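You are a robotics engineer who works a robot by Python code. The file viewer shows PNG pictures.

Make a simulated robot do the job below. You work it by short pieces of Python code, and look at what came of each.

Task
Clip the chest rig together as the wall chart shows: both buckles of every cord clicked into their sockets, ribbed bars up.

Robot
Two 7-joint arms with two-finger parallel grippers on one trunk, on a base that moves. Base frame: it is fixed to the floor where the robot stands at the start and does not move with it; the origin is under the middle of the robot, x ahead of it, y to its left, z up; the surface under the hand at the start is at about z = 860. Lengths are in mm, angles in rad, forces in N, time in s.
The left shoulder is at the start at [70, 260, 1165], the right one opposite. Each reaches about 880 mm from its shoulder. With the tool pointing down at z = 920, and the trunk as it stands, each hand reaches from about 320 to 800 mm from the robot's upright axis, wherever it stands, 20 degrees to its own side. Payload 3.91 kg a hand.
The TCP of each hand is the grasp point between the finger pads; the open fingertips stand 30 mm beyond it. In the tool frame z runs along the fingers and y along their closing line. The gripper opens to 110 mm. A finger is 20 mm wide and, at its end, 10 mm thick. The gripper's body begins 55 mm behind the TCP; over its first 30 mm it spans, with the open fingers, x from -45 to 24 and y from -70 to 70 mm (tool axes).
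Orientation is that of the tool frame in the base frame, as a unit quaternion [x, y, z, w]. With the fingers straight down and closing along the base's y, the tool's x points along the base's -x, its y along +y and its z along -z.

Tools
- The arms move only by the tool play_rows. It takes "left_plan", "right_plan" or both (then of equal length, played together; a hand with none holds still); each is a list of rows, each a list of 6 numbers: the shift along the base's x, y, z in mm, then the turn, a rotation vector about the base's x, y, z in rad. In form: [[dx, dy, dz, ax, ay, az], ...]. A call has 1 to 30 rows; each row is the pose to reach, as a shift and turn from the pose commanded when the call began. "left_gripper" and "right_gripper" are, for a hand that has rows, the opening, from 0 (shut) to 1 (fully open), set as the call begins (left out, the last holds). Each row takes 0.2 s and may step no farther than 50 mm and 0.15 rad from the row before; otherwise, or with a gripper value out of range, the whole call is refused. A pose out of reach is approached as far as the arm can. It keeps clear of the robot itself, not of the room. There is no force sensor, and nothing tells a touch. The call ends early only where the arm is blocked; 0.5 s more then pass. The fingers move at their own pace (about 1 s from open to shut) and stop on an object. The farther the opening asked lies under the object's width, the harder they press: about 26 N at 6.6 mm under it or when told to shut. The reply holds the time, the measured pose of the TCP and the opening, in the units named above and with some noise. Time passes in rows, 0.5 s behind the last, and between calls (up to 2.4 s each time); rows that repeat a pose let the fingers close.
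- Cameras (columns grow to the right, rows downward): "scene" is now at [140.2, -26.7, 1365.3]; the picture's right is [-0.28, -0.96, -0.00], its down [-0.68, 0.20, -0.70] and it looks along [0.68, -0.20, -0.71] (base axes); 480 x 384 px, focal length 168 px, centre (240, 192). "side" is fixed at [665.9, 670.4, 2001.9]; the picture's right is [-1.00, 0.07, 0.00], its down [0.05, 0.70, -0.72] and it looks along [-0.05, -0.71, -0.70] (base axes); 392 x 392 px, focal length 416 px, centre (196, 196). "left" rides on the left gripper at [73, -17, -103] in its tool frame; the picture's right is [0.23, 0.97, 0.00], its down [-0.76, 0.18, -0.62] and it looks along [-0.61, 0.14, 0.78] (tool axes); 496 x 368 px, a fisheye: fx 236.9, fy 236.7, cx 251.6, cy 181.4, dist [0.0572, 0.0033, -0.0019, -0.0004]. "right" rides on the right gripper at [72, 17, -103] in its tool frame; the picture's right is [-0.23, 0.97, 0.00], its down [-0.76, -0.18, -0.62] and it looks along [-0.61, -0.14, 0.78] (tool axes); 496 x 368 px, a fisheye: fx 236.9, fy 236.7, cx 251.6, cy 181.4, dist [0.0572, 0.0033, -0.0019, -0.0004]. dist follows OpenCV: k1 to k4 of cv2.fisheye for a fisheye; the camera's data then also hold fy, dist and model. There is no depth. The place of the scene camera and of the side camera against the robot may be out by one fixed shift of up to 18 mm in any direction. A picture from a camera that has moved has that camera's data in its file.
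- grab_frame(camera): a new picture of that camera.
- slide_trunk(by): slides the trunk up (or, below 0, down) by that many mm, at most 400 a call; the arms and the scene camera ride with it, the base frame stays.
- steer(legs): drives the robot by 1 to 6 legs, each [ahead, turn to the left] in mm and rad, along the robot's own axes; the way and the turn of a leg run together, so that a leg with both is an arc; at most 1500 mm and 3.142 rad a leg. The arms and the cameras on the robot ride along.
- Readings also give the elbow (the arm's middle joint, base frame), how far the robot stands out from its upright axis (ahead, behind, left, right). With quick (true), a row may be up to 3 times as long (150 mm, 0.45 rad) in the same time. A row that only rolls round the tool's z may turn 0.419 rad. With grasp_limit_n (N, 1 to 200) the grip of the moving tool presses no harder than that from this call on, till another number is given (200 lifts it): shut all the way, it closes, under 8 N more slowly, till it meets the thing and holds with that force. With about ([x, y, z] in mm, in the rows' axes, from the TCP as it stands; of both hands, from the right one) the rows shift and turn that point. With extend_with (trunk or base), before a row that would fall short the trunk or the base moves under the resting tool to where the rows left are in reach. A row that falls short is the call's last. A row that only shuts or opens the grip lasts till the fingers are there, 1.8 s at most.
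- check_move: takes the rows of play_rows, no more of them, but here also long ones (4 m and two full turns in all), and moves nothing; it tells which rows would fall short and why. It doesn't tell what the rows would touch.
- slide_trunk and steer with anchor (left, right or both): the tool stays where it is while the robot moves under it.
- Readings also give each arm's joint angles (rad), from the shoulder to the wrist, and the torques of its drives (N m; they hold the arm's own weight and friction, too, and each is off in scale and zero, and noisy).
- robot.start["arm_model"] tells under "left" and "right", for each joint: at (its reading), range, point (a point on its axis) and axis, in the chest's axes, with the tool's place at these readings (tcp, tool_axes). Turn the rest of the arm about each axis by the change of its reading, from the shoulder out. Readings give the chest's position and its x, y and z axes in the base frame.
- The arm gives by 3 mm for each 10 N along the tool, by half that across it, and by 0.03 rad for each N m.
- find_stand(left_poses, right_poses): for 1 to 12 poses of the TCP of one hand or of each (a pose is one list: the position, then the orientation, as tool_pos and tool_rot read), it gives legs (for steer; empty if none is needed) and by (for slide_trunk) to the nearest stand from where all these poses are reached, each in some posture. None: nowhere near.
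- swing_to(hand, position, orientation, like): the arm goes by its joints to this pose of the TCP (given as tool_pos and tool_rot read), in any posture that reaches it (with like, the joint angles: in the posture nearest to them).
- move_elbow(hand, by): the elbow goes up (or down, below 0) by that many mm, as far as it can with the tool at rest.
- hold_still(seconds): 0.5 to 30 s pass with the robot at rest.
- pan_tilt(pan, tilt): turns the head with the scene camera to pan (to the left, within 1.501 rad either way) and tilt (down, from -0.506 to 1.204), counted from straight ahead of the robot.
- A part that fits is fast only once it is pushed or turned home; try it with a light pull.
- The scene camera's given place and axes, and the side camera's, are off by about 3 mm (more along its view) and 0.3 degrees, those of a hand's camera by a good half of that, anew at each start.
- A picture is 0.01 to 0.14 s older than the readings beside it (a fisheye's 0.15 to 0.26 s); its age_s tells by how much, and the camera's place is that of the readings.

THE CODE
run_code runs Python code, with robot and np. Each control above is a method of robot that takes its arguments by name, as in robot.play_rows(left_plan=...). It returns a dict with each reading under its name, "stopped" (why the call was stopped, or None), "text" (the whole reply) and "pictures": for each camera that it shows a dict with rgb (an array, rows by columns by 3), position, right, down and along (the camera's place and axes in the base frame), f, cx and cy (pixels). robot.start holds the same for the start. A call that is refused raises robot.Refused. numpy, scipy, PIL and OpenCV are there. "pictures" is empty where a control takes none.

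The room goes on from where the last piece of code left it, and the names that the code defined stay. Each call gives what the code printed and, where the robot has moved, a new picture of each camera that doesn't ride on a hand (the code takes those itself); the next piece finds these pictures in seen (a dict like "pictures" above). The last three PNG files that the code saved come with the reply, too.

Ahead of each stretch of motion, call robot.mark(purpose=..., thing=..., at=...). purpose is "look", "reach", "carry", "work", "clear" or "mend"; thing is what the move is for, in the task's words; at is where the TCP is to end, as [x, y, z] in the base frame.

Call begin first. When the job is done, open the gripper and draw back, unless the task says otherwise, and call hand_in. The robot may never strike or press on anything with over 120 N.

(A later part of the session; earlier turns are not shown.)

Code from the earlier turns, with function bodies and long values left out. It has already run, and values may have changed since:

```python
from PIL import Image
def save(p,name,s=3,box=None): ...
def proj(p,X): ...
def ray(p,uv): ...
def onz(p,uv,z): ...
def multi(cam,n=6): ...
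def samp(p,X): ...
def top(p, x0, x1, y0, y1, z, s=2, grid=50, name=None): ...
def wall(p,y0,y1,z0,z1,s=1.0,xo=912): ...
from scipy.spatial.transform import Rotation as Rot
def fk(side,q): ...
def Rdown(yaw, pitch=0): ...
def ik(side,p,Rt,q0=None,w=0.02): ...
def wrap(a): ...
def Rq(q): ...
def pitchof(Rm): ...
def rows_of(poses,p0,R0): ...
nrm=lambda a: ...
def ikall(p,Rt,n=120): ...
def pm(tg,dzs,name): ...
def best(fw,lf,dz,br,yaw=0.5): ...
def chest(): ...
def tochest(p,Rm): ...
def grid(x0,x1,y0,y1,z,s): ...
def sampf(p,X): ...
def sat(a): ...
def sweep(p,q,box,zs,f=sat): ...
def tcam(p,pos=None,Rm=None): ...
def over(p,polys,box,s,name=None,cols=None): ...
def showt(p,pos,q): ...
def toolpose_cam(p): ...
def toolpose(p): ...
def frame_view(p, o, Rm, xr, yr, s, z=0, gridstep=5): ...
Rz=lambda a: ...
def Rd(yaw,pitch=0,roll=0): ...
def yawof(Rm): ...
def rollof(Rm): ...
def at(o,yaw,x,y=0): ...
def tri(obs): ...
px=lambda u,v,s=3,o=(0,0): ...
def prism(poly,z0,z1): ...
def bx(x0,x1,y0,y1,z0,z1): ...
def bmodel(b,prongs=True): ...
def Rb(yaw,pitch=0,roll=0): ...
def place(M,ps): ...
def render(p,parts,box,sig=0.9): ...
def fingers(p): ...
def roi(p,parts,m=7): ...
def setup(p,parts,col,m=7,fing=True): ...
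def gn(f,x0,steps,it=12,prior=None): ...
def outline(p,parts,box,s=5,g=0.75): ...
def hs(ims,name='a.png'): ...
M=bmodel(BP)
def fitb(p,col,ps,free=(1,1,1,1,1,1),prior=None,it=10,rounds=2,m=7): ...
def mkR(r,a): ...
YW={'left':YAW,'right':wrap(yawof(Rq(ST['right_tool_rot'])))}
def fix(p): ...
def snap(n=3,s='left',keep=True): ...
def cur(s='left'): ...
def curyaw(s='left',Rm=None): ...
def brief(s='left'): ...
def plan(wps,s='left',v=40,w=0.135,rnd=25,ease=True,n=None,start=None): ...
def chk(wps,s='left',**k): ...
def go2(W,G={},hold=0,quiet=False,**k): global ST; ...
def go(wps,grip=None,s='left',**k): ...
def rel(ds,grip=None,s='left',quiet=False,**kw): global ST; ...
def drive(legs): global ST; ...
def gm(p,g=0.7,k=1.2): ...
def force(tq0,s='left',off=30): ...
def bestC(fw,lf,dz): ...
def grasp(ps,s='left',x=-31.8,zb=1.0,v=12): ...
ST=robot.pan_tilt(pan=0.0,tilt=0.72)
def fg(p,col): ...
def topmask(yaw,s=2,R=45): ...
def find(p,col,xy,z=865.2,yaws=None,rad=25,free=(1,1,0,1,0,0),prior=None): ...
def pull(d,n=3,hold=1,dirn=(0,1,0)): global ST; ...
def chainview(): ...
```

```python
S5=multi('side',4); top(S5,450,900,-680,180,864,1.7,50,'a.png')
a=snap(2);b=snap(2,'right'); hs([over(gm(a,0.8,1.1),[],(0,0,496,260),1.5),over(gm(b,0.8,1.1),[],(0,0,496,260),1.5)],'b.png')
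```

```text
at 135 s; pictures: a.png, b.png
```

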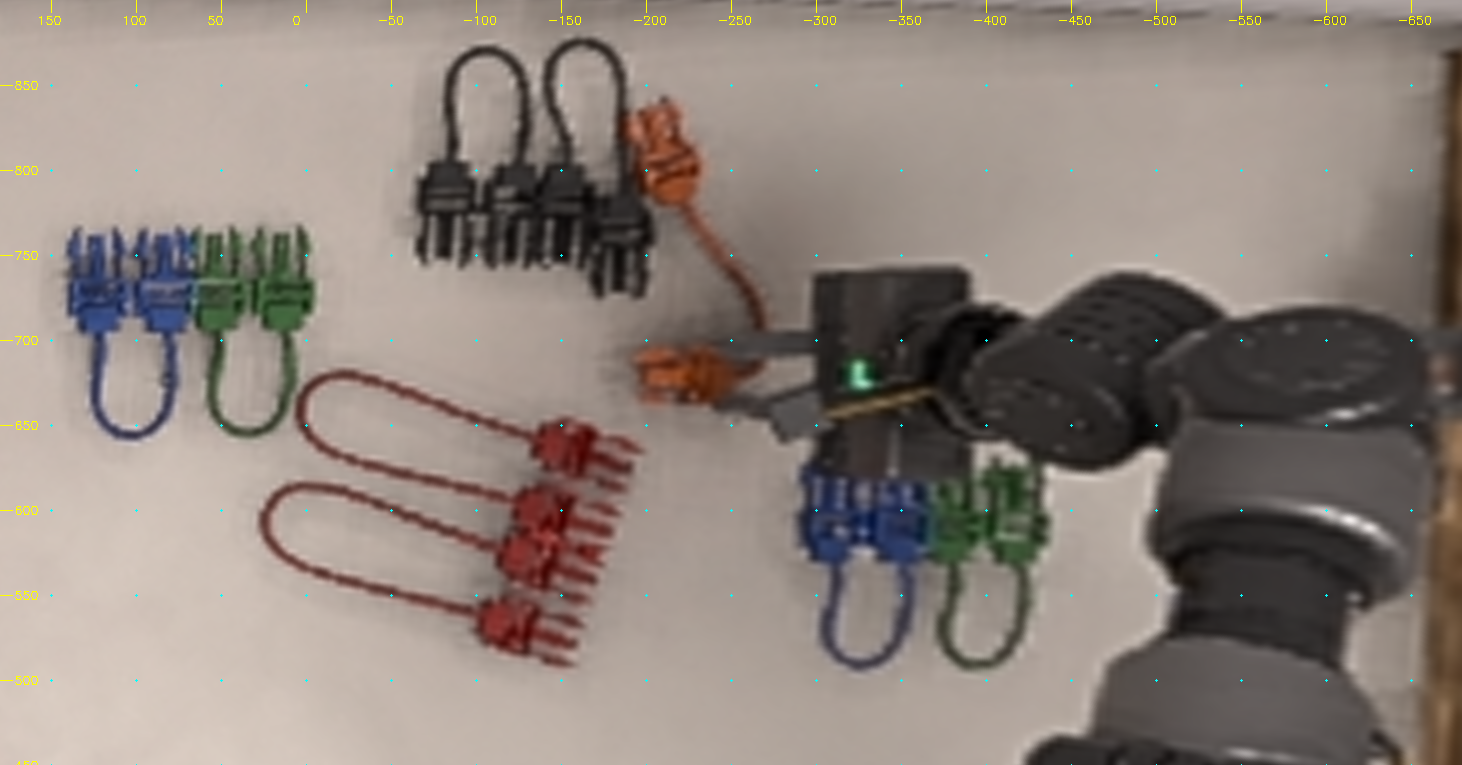

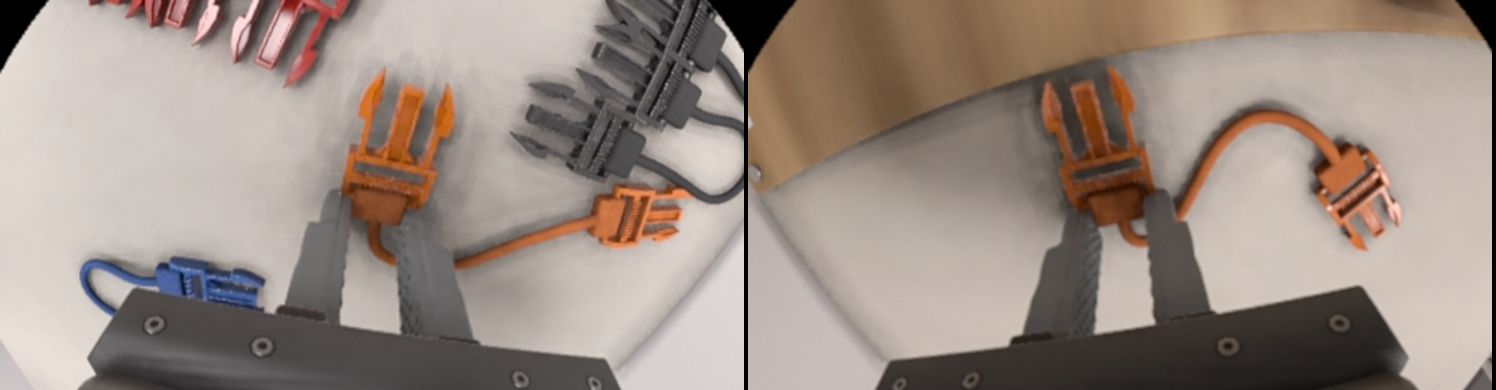

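```python
robot.mark(purpose='mend',thing='orange cords, parted: lay them by the board',at=[695,-425,892])
go2({'left':[(695,-330,905,0.8),(695,-425,900,0.1),(695,-427,892,0.1)],'right':[(672,-590,892,-np.pi/2)]},v=25,rnd=8)
def both(gl,gr):
    global ST
    ST=robot.play_rows(left_plan=[[0]*6],right_plan=[[0]*6],left_gripper=gl/110,right_gripper=gr/110)
both(30,30)
robot.mark(purpose='mend',thing='blue and green cords stuck together',at=[564,-306,920])
go2({'left':[(695,-427,925,0.1),(564,-306,922,0)],'right':[(672,-590,930,-np.pi/2),(570,-560,945,-0.3)]},v=30,rnd=15)
V=snap(); Bp=find(V,'blue',(596,-306),yaws=(-.3,.3),rad=10); Gp=find(V,'green',(596,-415),yaws=(-.3,.3),rad=10)
hs([outline(V,place(M,Bp)+place(M,Gp),(170,0,480,230),3)])
```

```text
l t 137.8 [ 693.8 -427.2  895.7] ypr 0.098 0.005 -0.002 w 21.0 q [1.74, -0.26, -2.36, 0.72, -1.08, 0.72, -0.39] 
r t 137.8 [ 672.1 -589.4  894.1] ypr -1.564 -0.004 -0.001 w 20.9 q [1.75, 0.12, -2.04, 1.11, -1.24, 0.36, 1.01] 
l t 141.5 [ 564.1 -306.5  919.4] ypr 0.008 -0.003 -0.004 w 29.9 q [1.91, 0.31, -2.06, 1.76, -1.14, 0.25, -0.14] 
r t 141.5 [ 569.8 -560.9  942.5] ypr -0.299 0.006 -0.002 w 29.9 q [1.96, 0.19, -2.05, 1.7, -1.13, 0.32, 0.22] 
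fit [594.963, -303.699, 865.2, -0.005, 0.0, 0.0] err 0.068
fit [594.515, -410.745, 865.2, 0.019, 0.0, 0.0] err 0.057
at 141 s; pictures: scene, side, a.png
```

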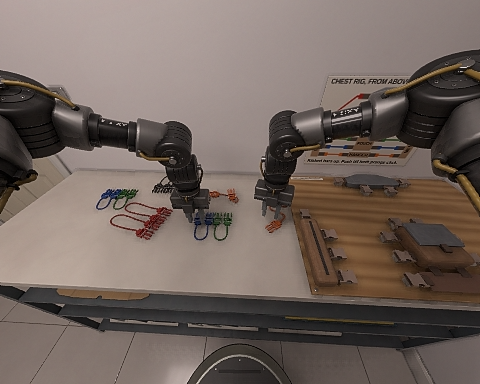

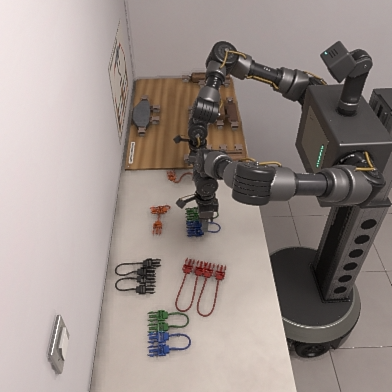

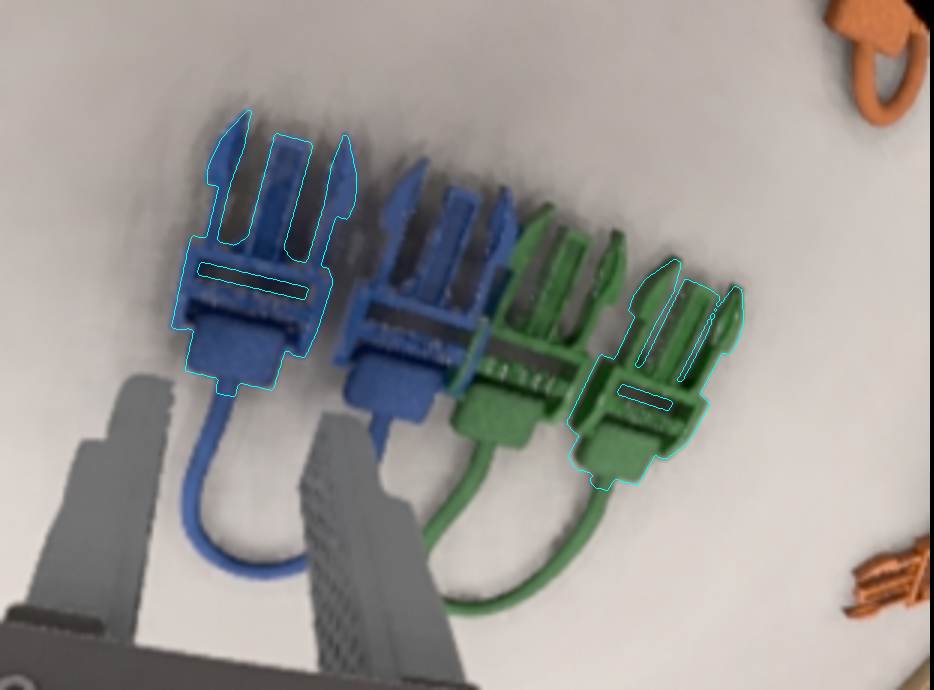

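```python
CMD={'left':None,'right':None}
def ref(s,k=0.5):
    p,Rm=cur(s)
    if CMD[s] is None: return p,Rm
    c,Rc=CMD[s]
    if np.linalg.norm(c-p)>2.5: return c,Rc
    U,_,Vt=np.linalg.svd(k*Rm+(1-k)*Rc); return k*p+(1-k)*c,U@Vt
def go2(W,G={},hold=0,quiet=False,kref=0.5,**k):
    global ST
    R0={s:ref(s,kref) for s in W}
    n=max(len(plan(W[s],s,start=R0[s],**k)[0]) for s in W); PL={s:list(plan(W[s],s,n=n,start=R0[s],**k)) for s in W}
    for s in W: PL[s][0]+= [PL[s][0][-1]]*hold
    n+=hold; m=int(np.ceil(n/np.ceil(n/30)))
    for i in range(0,n,m):
        kw={}
        for s in W:
            ch=PL[s][0][i:i+m]; kw[s+'_plan']=rows_of(ch,*PL[s][2]); PL[s][2]=ch[-1]
            if i==0 and G.get(s) is not None: kw[s+'_gripper']=float(G[s])/110
        ST=robot.play_rows(**kw)
        for s in W: CMD[s]=PL[s][2]
        if ST['stopped']: print('STOPPED',ST['stopped']); break
    for s in W:
        YW[s]=PL[s][1]
        if ST['stopped']: CMD[s]=None
        if not quiet: brief(s)
    if ST['stopped']: raise RuntimeError('stopped')
def rel(ds,grip=None,s='left',quiet=False,**kw):
    global ST
    if grip is not None: kw[s+'_gripper']=float(grip)/110
    rows=[[float(x) for x in np.r_[d,np.zeros(6-len(d))]] for d in ds]; kw[s+'_plan']=rows
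    ST=robot.play_rows(**kw)
    if CMD[s] is not None: CMD[s]=(CMD[s][0]+rows[-1][:3],Rot.from_rotvec(rows[-1][3:]).as_matrix()@CMD[s][1])
    if ST['stopped']: CMD[s]=None
    if not quiet or ST['stopped']: brief(s)
def drive(legs):
    global ST
    h0=ST['robot x, y, heading'][2]; ST=robot.steer(legs=legs); d=wrap(ST['robot x, y, heading'][2]-h0)
    for s in YW: YW[s]+=d; CMD[s]=None
    print('base',ST['robot x, y, heading'],ST['stopped'] or '')
def grasp(ps,s='left',x=-31.8,zb=1.2,v=12):
    g=at(ps,ps[3],x); y=YW[s]+wrap(ps[3]-YW[s]); z=ps[2]-5.2+30+zb; z0=cur(s)[0][2]
    go([(*g,min(z0-3,z+13),y),(*g,z,y)],s=s,v=v,rnd=4,quiet=True,kref=1.0)
    rel([(0,0,0)],grip=0,s=s)
grasp(Bp)
go2({'left':[(560,-300,915,0.05),(520,-232,935,1.0)],'right':[(566,-520,940,-0.2),(563,-412,921,0.0)]},v=25,rnd=12)
V=snap(s='right'); Gp=find(V,'green',Gp[:2],yaws=(-.4,.4),rad=12)
hs([outline(V,place(M,Gp),(0,0,400,230),2.5)])
```

```text
l t 143.3 [ 564.9 -302.   890.6] ypr -0.014 -0.001 -0.004 w 20.9 q [1.86, 0.31, -2.08, 1.75, -1.11, 0.2, -0.17] 
l t 145.8 [ 521.  -232.1  934.9] ypr 0.999 0.001 0.004 w 20.9 q [1.94, 0.55, -2.0, 2.01, -1.23, 0.18, 0.85] 
r t 145.8 [ 563.2 -411.8  921. ] ypr -0.001 -0.004 -0.005 w 29.9 q [1.9, -0.19, -2.06, 1.37, -1.09, 0.43, 0.02] 
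fit [595.072, -410.219, 865.2, -0.01, 0.0, 0.0] err 0.027
at 146 s; pictures: scene, side, a.png
```

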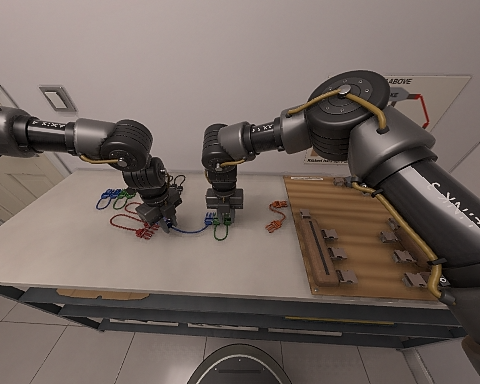

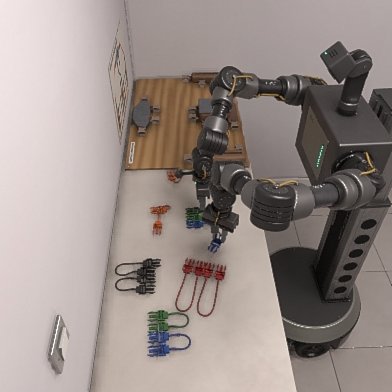

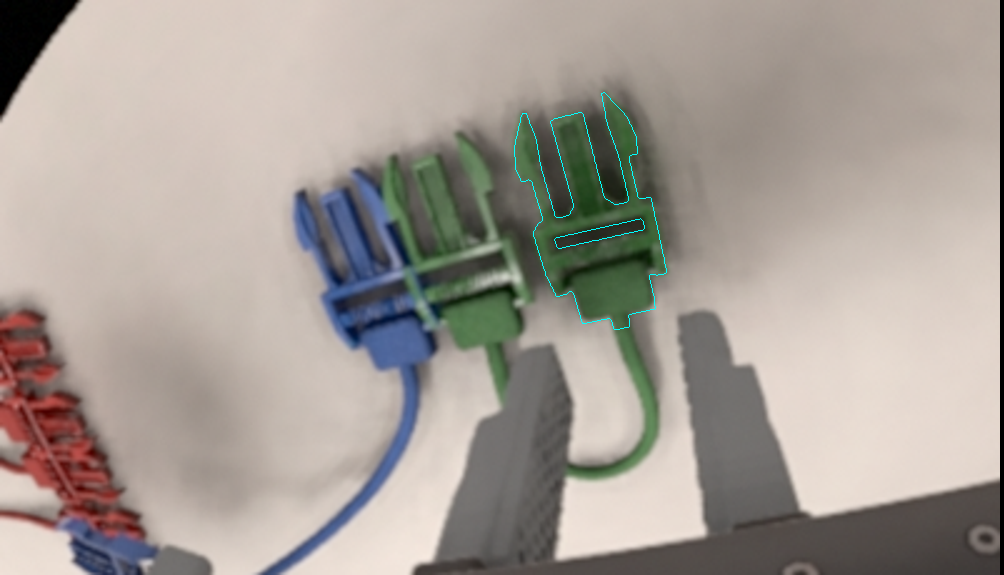

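```python
grasp(Gp,'right')
WL=[(530,-235,1000,1.3),(560,-240,1112,np.pi/2)];WR=[(560,-470,1000,-0.7),(560,-560,1112,-np.pi/2)]
if chk(WL+[(560,-170,1112,np.pi/2)]) and chk(WR+[(560,-630,1112,-np.pi/2)],'right'):
    go2({'left':WL,'right':WR})
    tqL=np.array(ST['left_joint torques']);tqR=np.array(ST['right_joint torques'])
    def pull(d,n=3,hold=1,dirn=(0,1,0)):
        global ST
        u=np.array(dirn,float); f=[(i+1)/n for i in range(n)]+[1]*hold
        ST=robot.play_rows(left_plan=[[*(u*d/2*k),0,0,0] for k in f],right_plan=[[*(-u*d/2*k),0,0,0] for k in f])
        for s,sg in (('left',1),('right',-1)): CMD[s]=None if ST['stopped'] or CMD[s] is None else (CMD[s][0]+sg*u*d/2,CMD[s][1])
        a,b=cur('left'),cur('right')
        print('dist %.1f'%np.linalg.norm(a[0]-b[0]),'pitch %.3f %.3f'%(pitchof(a[1]),pitchof(b[1])),'w',ST['left_grip_width'],ST['right_grip_width'],'F',force(tqL,'left'),force(tqR,'right'),ST['stopped'] or '')
    def chainview(s=3.2):
        C=multi('scene',1); a=snap(1);b=snap(1,'right'); m=(a['tcp']+b['tcp'])/2; u,v=proj(C,m+[20,10,-80]).astype(int)
        hs([over(gm(C),[],(u-120,v-60,u+120,v+62),s),over(gm(a),[],(190,20,330,215),2),over(gm(b),[],(180,20,320,215),2)])
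    pull(78,8,0); chainview()
```

```text
r t 147.8 [ 563.6 -410.   890.9] ypr -0.010 -0.005 -0.000 w 21.1 q [1.84, -0.21, -2.08, 1.34, -1.07, 0.39, 0.02] 
check: every row is in reach
check: every row is in reach
l t 150.9 [ 561.5 -242.9 1113. ] ypr 1.571 -0.007 0.000 w 20.9 q [2.33, 0.42, -2.1, 1.73, -1.28, 0.65, 1.22] 
r t 150.9 [ 559.1 -556.9 1112.2] ypr -1.569 -0.002 0.009 w 20.8 q [2.3, 0.16, -2.05, 1.62, -1.2, 0.71, 1.42] 
dist 397.2 pitch -0.001 0.004 w 20.9 20.8 F [ 1.4 -8.1 -1.1] [-0.2  6.8 -0.5]
at 154 s; pictures: scene, side, a.png
```

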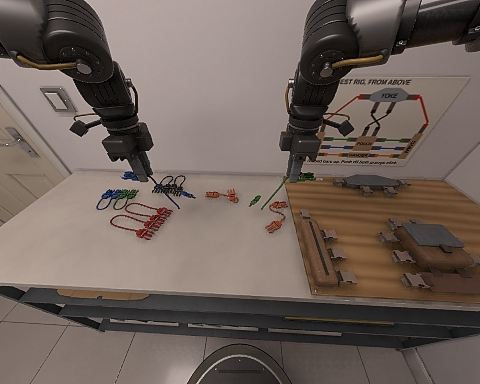

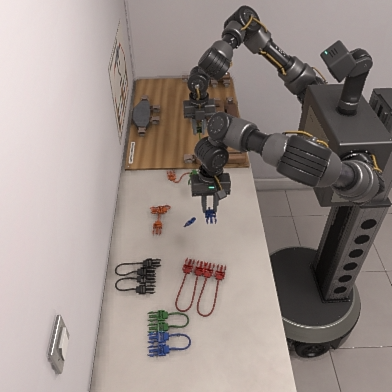

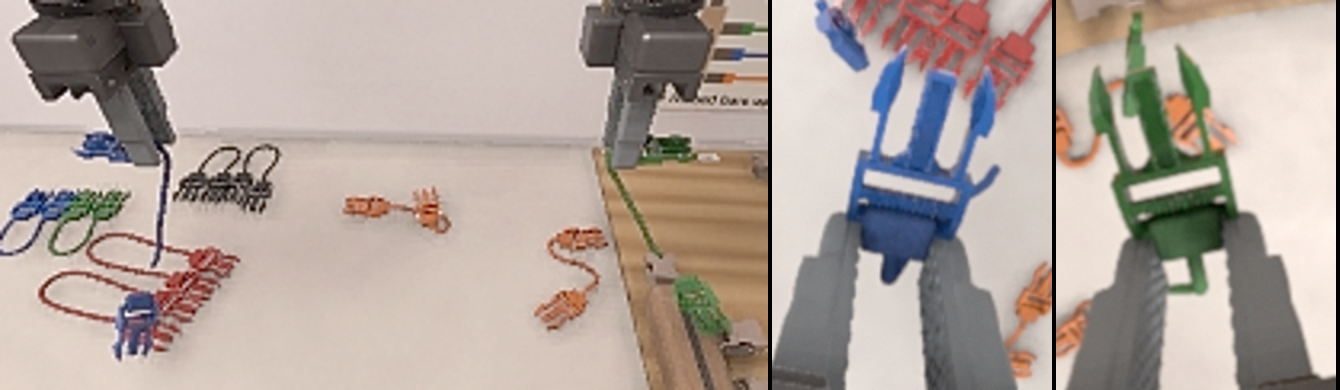

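```python
ST=robot.hold_still(seconds=2)
chainview(); C=multi('scene',1); print(ST['clock'])
```

```text
158.6
at 160 s; pictures: scene, side, a.png
```

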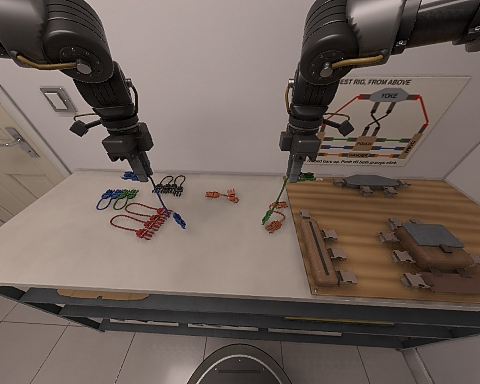

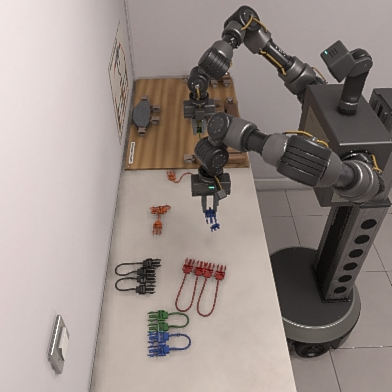

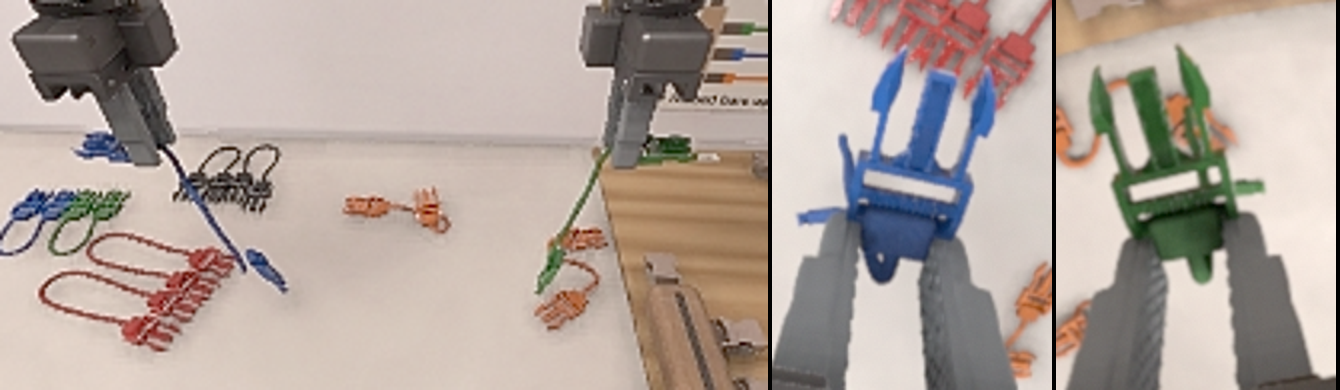

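```python
robot.mark(purpose='mend',thing='blue and green cords, parted: lay them by the board',at=[590,-275,892])
WL=[(465,-270,1108,0.3),(465,-275,1068,0.15),(535,-275,1005,0.1),(588,-275,925,0.1),(590,-275,892,0.1)]
WR=[(465,-480,1108,-0.3),(465,-475,1068,-0.15),(535,-472,1005,-0.1),(588,-470,925,-0.1),(590,-470,892,-0.1)]
if chk(WL) and chk(WR,'right'):
    go2({'left':WL,'right':WR},v=28,rnd=25)
    both(30,30)
    C=multi('scene',2); top(C,360,860,-680,-100,865,1.6,50,'a.png')
```

```text
check: every row is in reach
check: every row is in reach
l t 165.1 [ 590.3 -273.3  892.1] ypr 0.103 -0.003 -0.001 w 20.9 q [1.91, 0.31, -2.22, 1.67, -1.0, 0.27, -0.14] 
r t 165.1 [ 589.  -470.3  890.9] ypr -0.104 0.004 0.002 w 20.8 q [1.9, -0.1, -2.22, 1.42, -0.93, 0.42, 0.09]
at 166 s; pictures: scene, side, a.png
```

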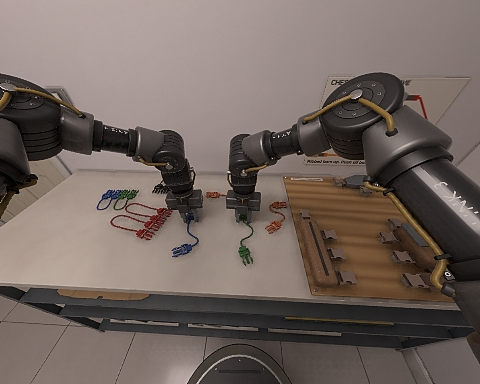

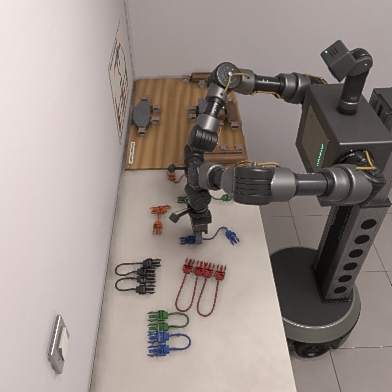

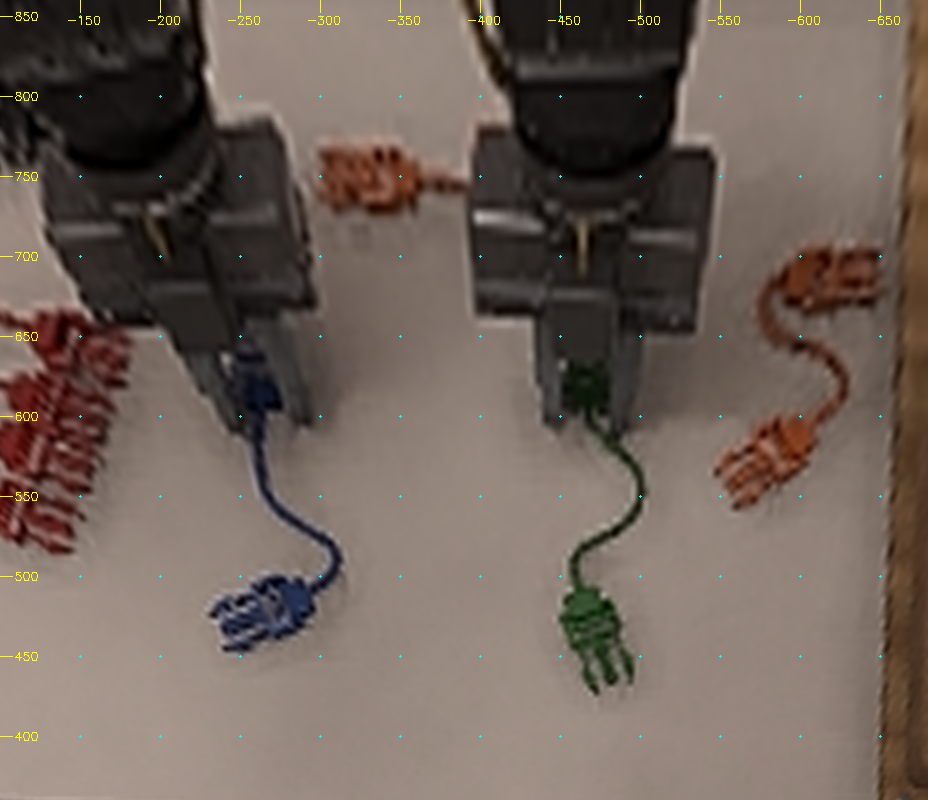

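```python
robot.mark(purpose='mend',thing='red cords stuck together',at=[532,-100,925])
go2({'left':[(590,-275,930,0.1),(540,-330,985,-0.6)],'right':[(590,-470,930,-0.1),(560,-640,1000,-0.6)]},rnd=15)
drive([[0,1.535],[380,0],[0,-1.57]])
C=multi('scene',2); top(C,360,900,-320,260,865,1.6,50,'a.png'); brief(); brief('right')
```

```text
l t 168.0 [ 539.3 -330.3  985.2] ypr -0.601 0.003 -0.003 w 29.9 q [2.13, 0.24, -2.14, 1.88, -1.01, 0.39, -0.58] 
r t 168.0 [ 559.8 -641.  1000.4] ypr -0.600 -0.003 0.005 w 30.0 q [2.14, 0.36, -2.14, 1.83, -1.1, 0.43, 0.44] 
base [42.4, -460.5, 1.271] stopped in leg 1: the robot was blocked (the scanner: something stands in the base's way); the commanded pose is now the measured one
l t 175.7 [ 65.8  54.7 983.4] ypr 0.671 0.003 -0.001 w 29.9 q [2.13, 0.24, -2.14, 1.88, -1.01, 0.39, -0.58] stopped in leg 1: the robot was blocked (the scanner: something stands in the base's way); the commanded pose is now the measured one
r t 175.7 [ 367.9  -16.9 1001.4] ypr 0.668 -0.003 0.002 w 30.0 q [2.14, 0.36, -2.14, 1.83, -1.1, 0.43, 0.44] stopped in leg 1: the robot was blocked (the scanner: something stands in the base's way); the commanded pose is now the measured one
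at 176 s; pictures: scene, side, a.png
```

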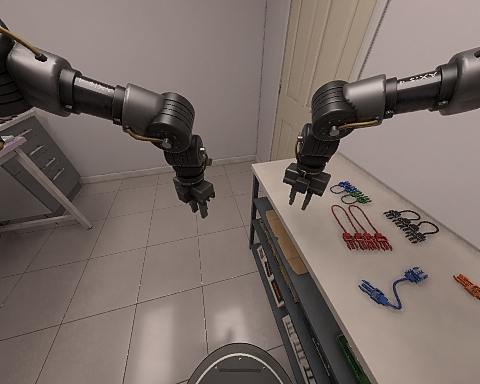

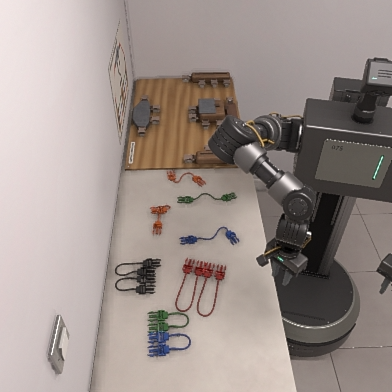

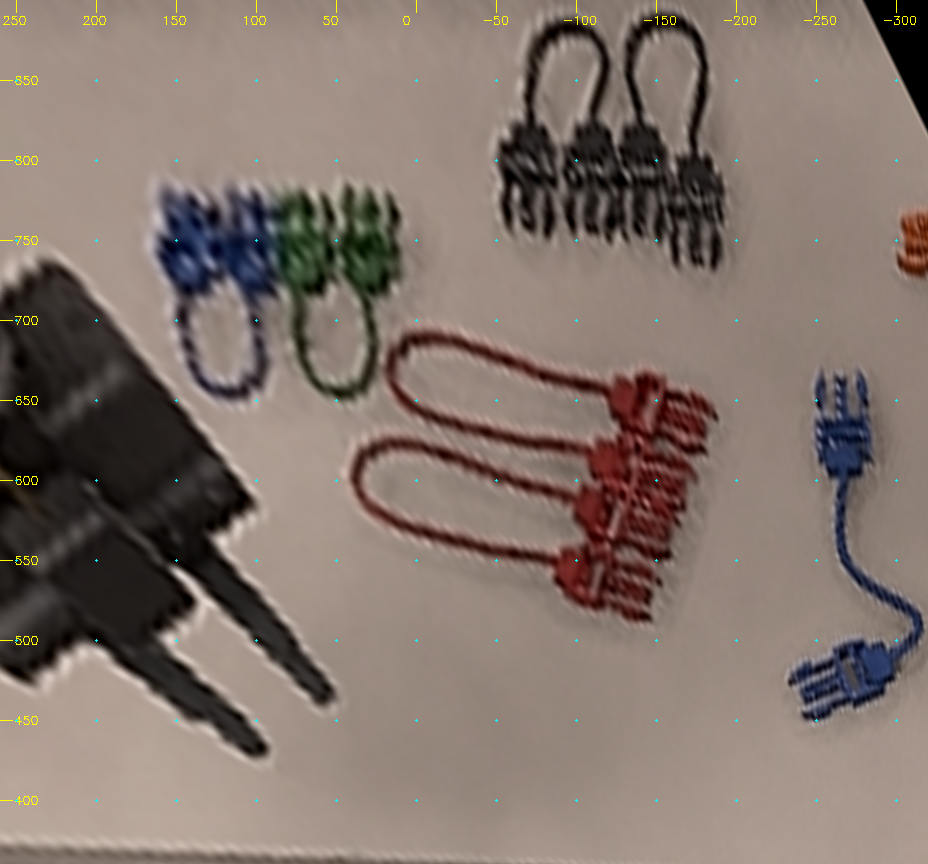

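```python
drive([[-140,0],[0,0.265],[510,0],[0,-1.57],[30,0]])
brief(); brief('right')
```

```text
base [45.5, -88.3, -0.033] 
l t 185.4 [549.8  27.3 985.2] ypr -0.633 0.004 -0.002 w 29.9 q [2.13, 0.24, -2.14, 1.87, -1.01, 0.39, -0.59] 
r t 185.4 [ 561.  -284.7 1002. ] ypr -0.635 -0.003 0.002 w 30.0 q [2.14, 0.36, -2.14, 1.82, -1.1, 0.43, 0.44]
at 185 s; pictures: scene, side
```

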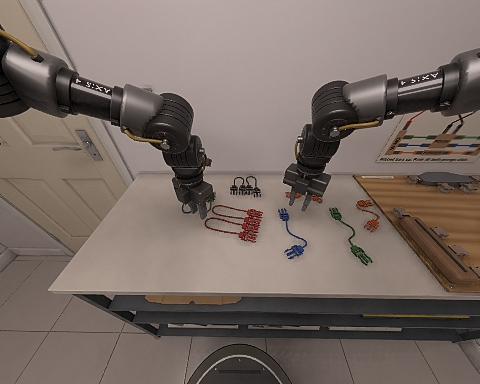

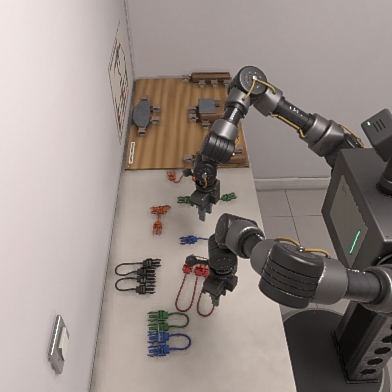

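```python
WL=[(537,-100,922,-1.85)];WR=[(630,-330,975,-1.5)]
if chk(WL):
    go2({'left':WL,'right':WR})
    V=snap(); P1=find(V,'red',(528,-132),yaws=(-2.1,-1.6),rad=10); P2=find(V,'red',(632,-163),yaws=(-2.1,-1.6),rad=10)
    hs([outline(V,place(M,P1)+place(M,P2),(40,0,350,230),2.5)])
```

```text
check: every row is in reach
l t 188.1 [538.2 -99.7 921.3] ypr -1.848 -0.001 0.001 w 29.9 q [2.05, -0.12, -2.22, 1.68, -0.82, 0.4, -1.6] 
r t 188.1 [ 631.1 -330.3  972.3] ypr -1.499 -0.002 -0.000 w 30.0 q [2.01, 0.37, -2.15, 1.5, -1.18, 0.44, 0.99] 
fit [527.612, -125.247, 865.2, -1.874, 0.0, 0.0] err 0.062
fit [630.015, -158.203, 865.2, -1.909, 0.0, 0.0] err 0.040
at 188 s; pictures: scene, side, a.png
```

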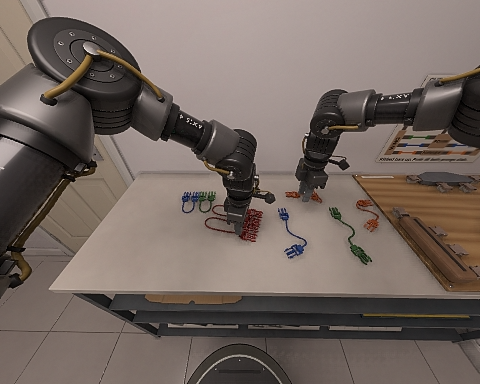

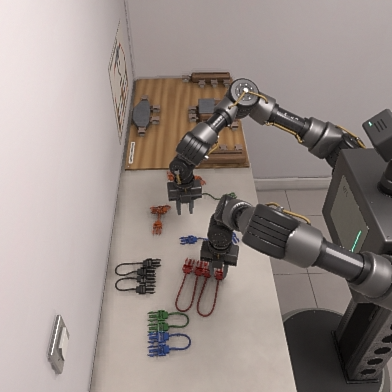

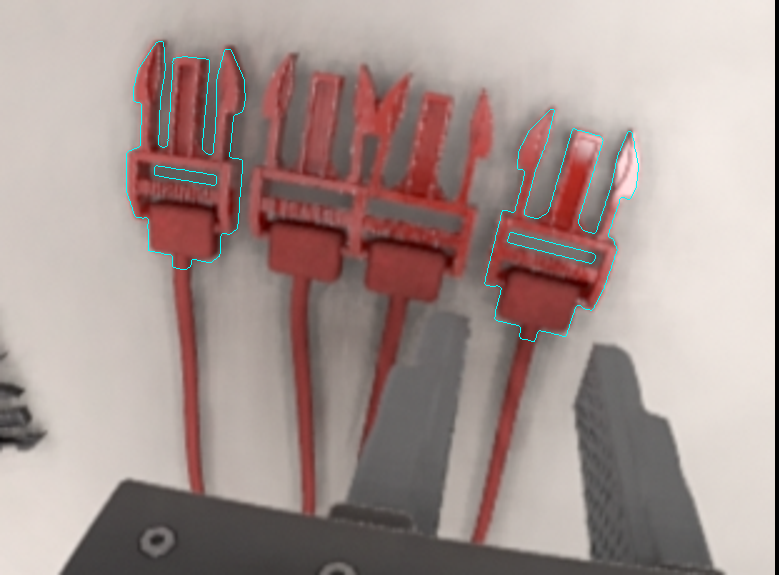

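```python
grasp(P1); g=at(P2,P2[3],-32)
WL=[(533,-92,925,-1.8),(490,20,950,-0.7),(500,140,950,0.6)];WR=[(635,-270,955,-1.7),(*g,921,P2[3])]
if chk(WL) and chk(WR,'right'):
    go2({'left':WL,'right':WR},rnd=15)
    V=snap(s='right'); P2=find(V,'red',P2[:2],yaws=(-2.2,-1.6),rad=12)
    hs([outline(V,place(M,P2),(120,0,480,230),2.5)])
```

```text
l t 189.9 [537.7 -95.8 891.8] ypr -1.875 -0.003 0.004 w 20.7 q [1.97, -0.11, -2.22, 1.67, -0.85, 0.34, -1.64] 
check: every row is in reach
check: every row is in reach
l t 194.3 [500.  139.8 949.4] ypr 0.597 0.005 -0.005 w 21.0 q [2.09, 0.56, -2.14, 2.17, -1.11, 0.2, 0.58] 
r t 194.3 [ 640.1 -127.4  921.4] ypr -1.909 0.001 -0.001 w 30.0 q [1.82, -0.08, -2.03, 1.14, -1.23, 0.42, 1.55] 
fit [629.913, -160.064, 865.2, -1.885, 0.0, 0.0] err 0.018
at 194 s; pictures: scene, side, a.png
```

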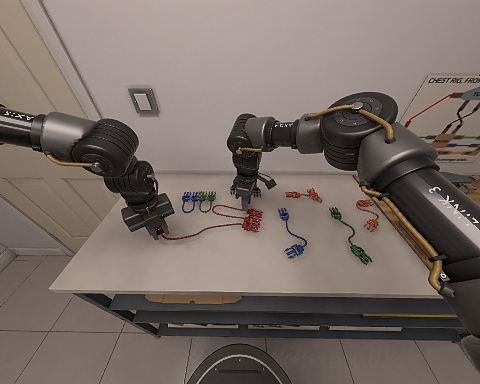

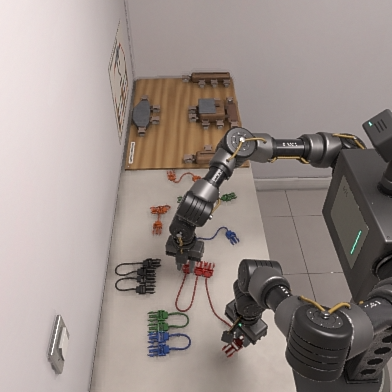

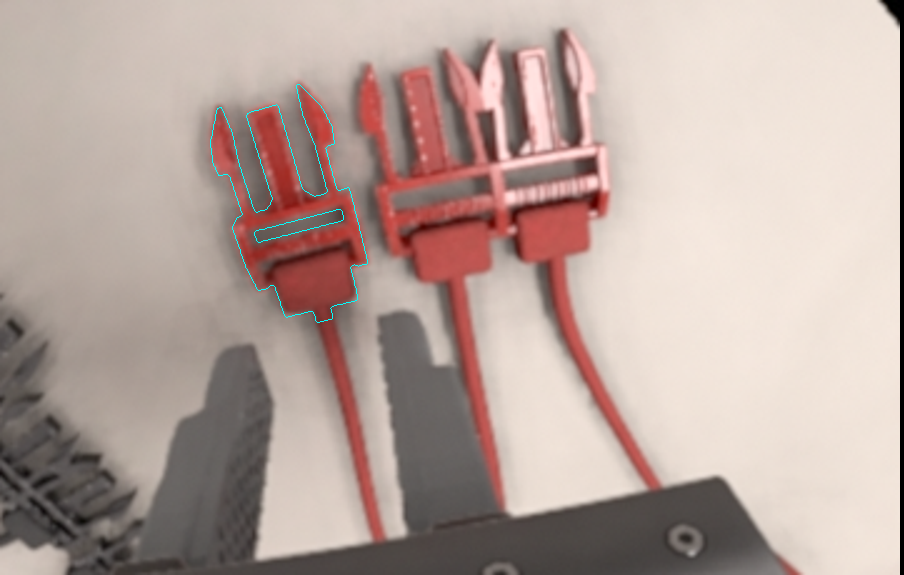

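```python
def trunk(by):
    global ST
    ST=robot.slide_trunk(by=by); CMD['left']=CMD['right']=None; print('chest',ST['chest position'],ST['stopped'] or '')
grasp(P2,'right')
WL=[(520,150,1030,1.1),(550,185,1110,np.pi/2)];WR=[(625,-150,1010,-1.8),(540,-375,1110,-np.pi/2)]
if chk(WL+[(550,305,1110,np.pi/2)]) and chk(WR+[(540,-495,1110,-np.pi/2)],'right'):
    go2({'left':WL,'right':WR}); trunk(150)
    tqL=np.array(ST['left_joint torques']);tqR=np.array(ST['right_joint torques']); brief();brief('right')
    pull(150,9,0); chainview()
```

```text
r t 196.2 [ 641.  -129.7  889.8] ypr -1.887 0.003 -0.002 w 21.1 q [1.76, -0.08, -2.05, 1.13, -1.2, 0.38, 1.52] 
check: every row is in reach
check: every row is in reach
l t 198.9 [ 549.   184.6 1109.7] ypr 1.572 -0.003 -0.000 w 21.0 q [2.4, 0.58, -2.16, 1.86, -1.31, 0.62, 1.18] 
r t 198.9 [ 540.8 -374.8 1111.1] ypr -1.568 -0.002 0.007 w 21.1 q [2.39, 0.54, -2.18, 1.82, -1.29, 0.64, 1.12] 
chest [48.6, -83.5, 1311.8] 
l t 201.6 [ 549.7  183.5 1259. ] ypr 1.571 -0.003 -0.001 w 21.0 q [2.41, 0.58, -2.18, 1.86, -1.29, 0.62, 1.19] 
r t 201.6 [ 540.6 -375.3 1259.6] ypr -1.571 -0.000 0.006 w 21.1 q [2.39, 0.54, -2.17, 1.82, -1.29, 0.63, 1.12] 
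dist 709.4 pitch -0.002 -0.001 w 21.0 21.1 F [ 0.7 -0.1  0.5] [ 0.4  0.5 -1.7]
at 205 s; pictures: scene, side, a.png
```

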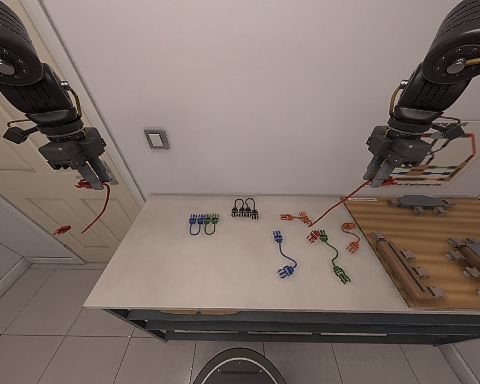

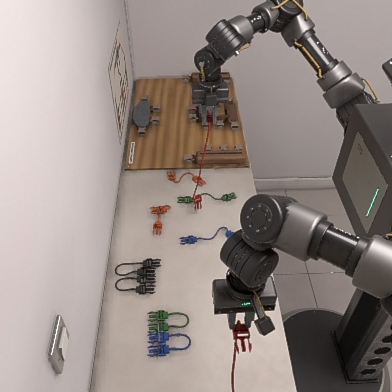

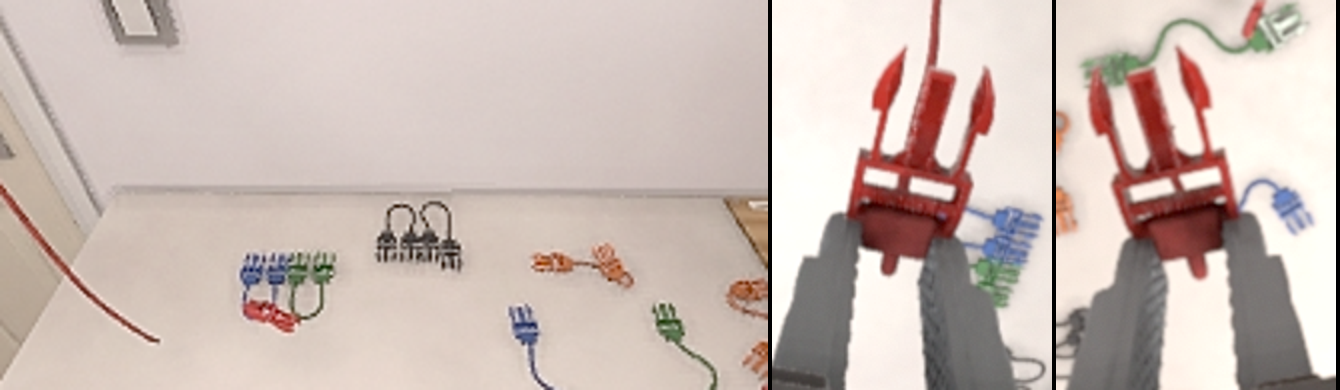

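```python
ST=robot.hold_still(seconds=8)
ims=[]
for i in range(5):
    C=multi('scene',1); ims.append(C['rgb'])
Image.fromarray(np.clip(np.min(ims,0)*1.2,0,255).astype(np.uint8)).resize((960,768)).save('a.png')
WL=[(455,330,1258,1.0),(455,330,1228,0.8),(455,230,1100,0.3),(460,130,930,-0.2),(460,125,892,-0.2)]
WR=[(560,-30,1258,-1.57),(560,-25,1228,-1.57),(560,-110,1100,-1.57),(560,-172,930,-1.57),(560,-172,892,-1.57)]
chk(WL);chk(WR,'right')
```

```text
check: every row is in reach
check: every row is in reach
at 217 s; pictures: scene, side, a.png
```

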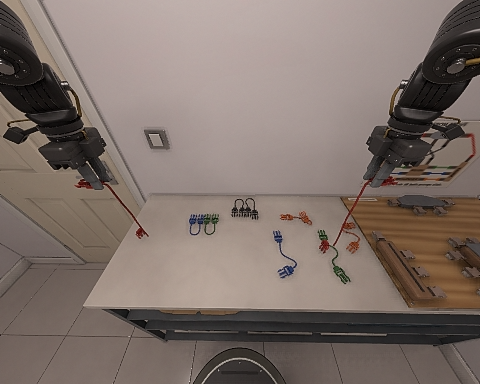

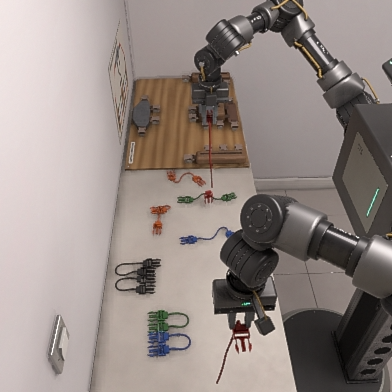

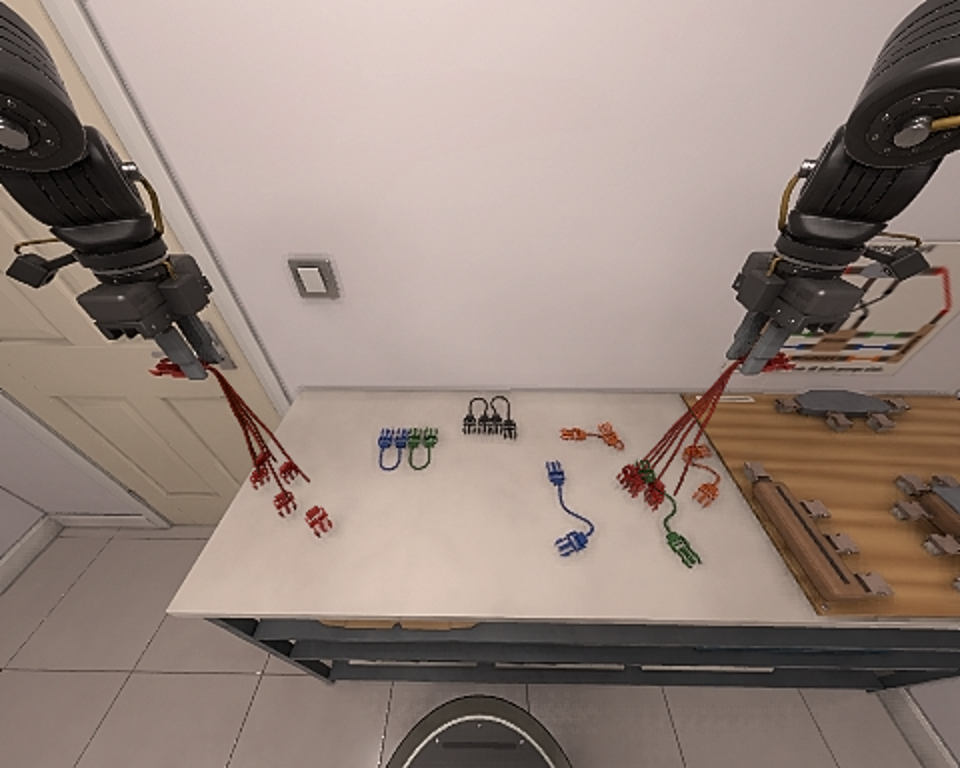

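```python
robot.mark(purpose='mend',thing='red cords, parted: lay them on the bench',at=[460,85,892])
WL=[(490,290,1258,1.0),(490,290,1215,0.8),(470,190,1090,0.3),(460,90,930,-0.2),(460,85,892,-0.2)]
WR=[(555,-10,1262,-1.57),(555,-5,1215,-1.57),(555,-100,1090,-1.57),(555,-170,930,-1.57),(555,-170,892,-1.57)]
if chk(WL) and chk(WR,'right'):
    go2({'left':WL,'right':WR},v=34,rnd=25)
    both(30,30)
    robot.mark(purpose='mend',thing='far blue and green cords stuck together',at=[703,125,922])
    go2({'left':[(460,85,935,-0.2),(650,120,1075,0)],'right':[(555,-170,935,-1.57),(600,-170,1100,-0.3)]})
    trunk(-150)
    C=multi('scene',2); top(C,360,900,-320,400,865,1.4,50,'a.png')
    chk([(703,125,922,0.02),(703,125,891,0.02)])
```

```text
check: every row is in reach
check: every row is in reach
l t 224.3 [459.4  84.1 895. ] ypr -0.195 0.002 -0.000 w 21.0 q [1.53, 0.39, -2.17, 2.01, -1.01, -0.28, -0.18] 
r t 224.3 [ 554.7 -170.6  892.3] ypr -1.570 -0.006 -0.003 w 21.1 q [1.57, 0.04, -2.22, 1.49, -0.92, 0.04, 1.44] 
l t 227.9 [ 648.9  120.9 1074.8] ypr -0.001 -0.002 0.000 w 29.8 q [1.88, 0.38, -2.09, 1.46, -1.2, 0.33, -0.47] 
r t 227.9 [ 599.9 -169.6 1099.1] ypr -0.297 0.001 -0.003 w 30.0 q [2.03, 0.04, -2.22, 1.55, -0.95, 0.48, 0.21] 
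chest [47.6, -84.1, 1164.0] 
check: every row is in reach
at 230 s; pictures: scene, side, a.png
```

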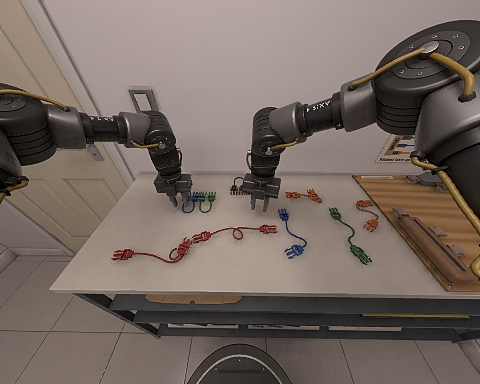

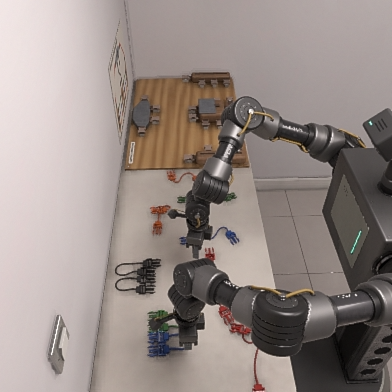

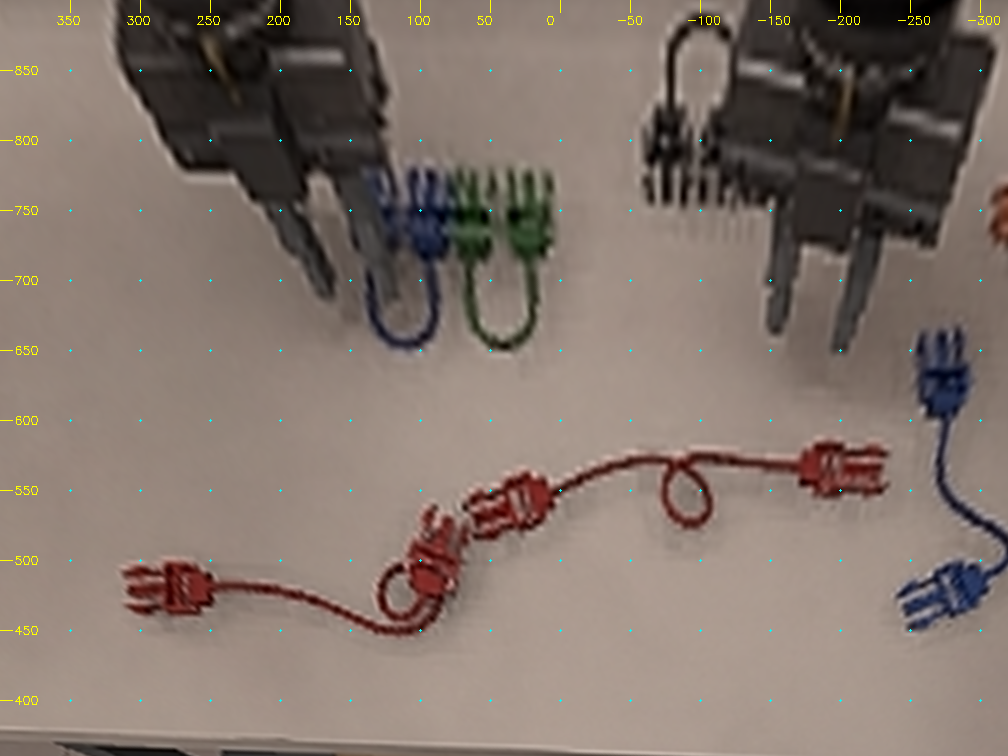

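```python
go([(702,125,921,0.02)])
V=snap(); P1=find(V,'blue',(735,125),yaws=(-.3,.3),rad=10); P2=find(V,'green',(735,16),yaws=(-.3,.3),rad=10)
i1=outline(V,place(M,P1)+place(M,P2),(170,0,480,230),2)
assert abs(P1[0]-735)<6 and abs(P1[1]-125)<6
grasp(P1); p,_=cur()
go([(p[0]-2,p[1],915,0.05),(678,75,935,0.5)],rnd=10)
drive([[0,0.225]]); brief()
g=at(P2,P2[3],-32)
if chk([(*g,921,P2[3]),(*g,891,P2[3])],'right'):
    go([(*g,921,P2[3])],s='right')
    V=snap(s='right'); P2=find(V,'green',P2[:2],yaws=(-.6,.6),rad=20)
    hs([i1,outline(V,place(M,P2),(60,0,400,230),2)])
```

```text
l t 231.4 [702.3 125.2 919.6] ypr 0.017 -0.003 0.002 w 29.8 q [1.84, 0.26, -2.18, 1.13, -1.18, 0.46, -0.64] 
fit [731.109, 124.907, 865.2, 0.012, 0.0, 0.0] err 0.029
fit [732.25, 17.727, 865.2, 0.032, 0.0, 0.0] err 0.063
l t 233.3 [699.9 125.1 889.4] ypr 0.018 -0.003 0.001 w 21.2 q [1.79, 0.26, -2.18, 1.13, -1.14, 0.42, -0.63] 
l t 235.0 [678.1  74.3 935.6] ypr 0.499 0.003 -0.001 w 21.2 q [1.86, 0.22, -2.08, 1.25, -1.24, 0.4, -0.02] 
base [47.0, -84.6, 0.197] 
l t 236.3 [626.9 211.7 934.9] ypr 0.723 0.003 -0.002 w 21.2 q [1.86, 0.22, -2.08, 1.24, -1.24, 0.4, -0.03] 
check: every row is in reach
r t 238.2 [699.5  17.6 920.5] ypr 0.033 -0.005 0.002 w 30.0 q [1.8, -0.29, -2.46, 0.7, -1.02, 0.86, -0.27] 
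fit [734.709, 18.219, 865.2, 0.011, 0.0, 0.0] err 0.022
at 238 s; pictures: scene, side, a.png
```

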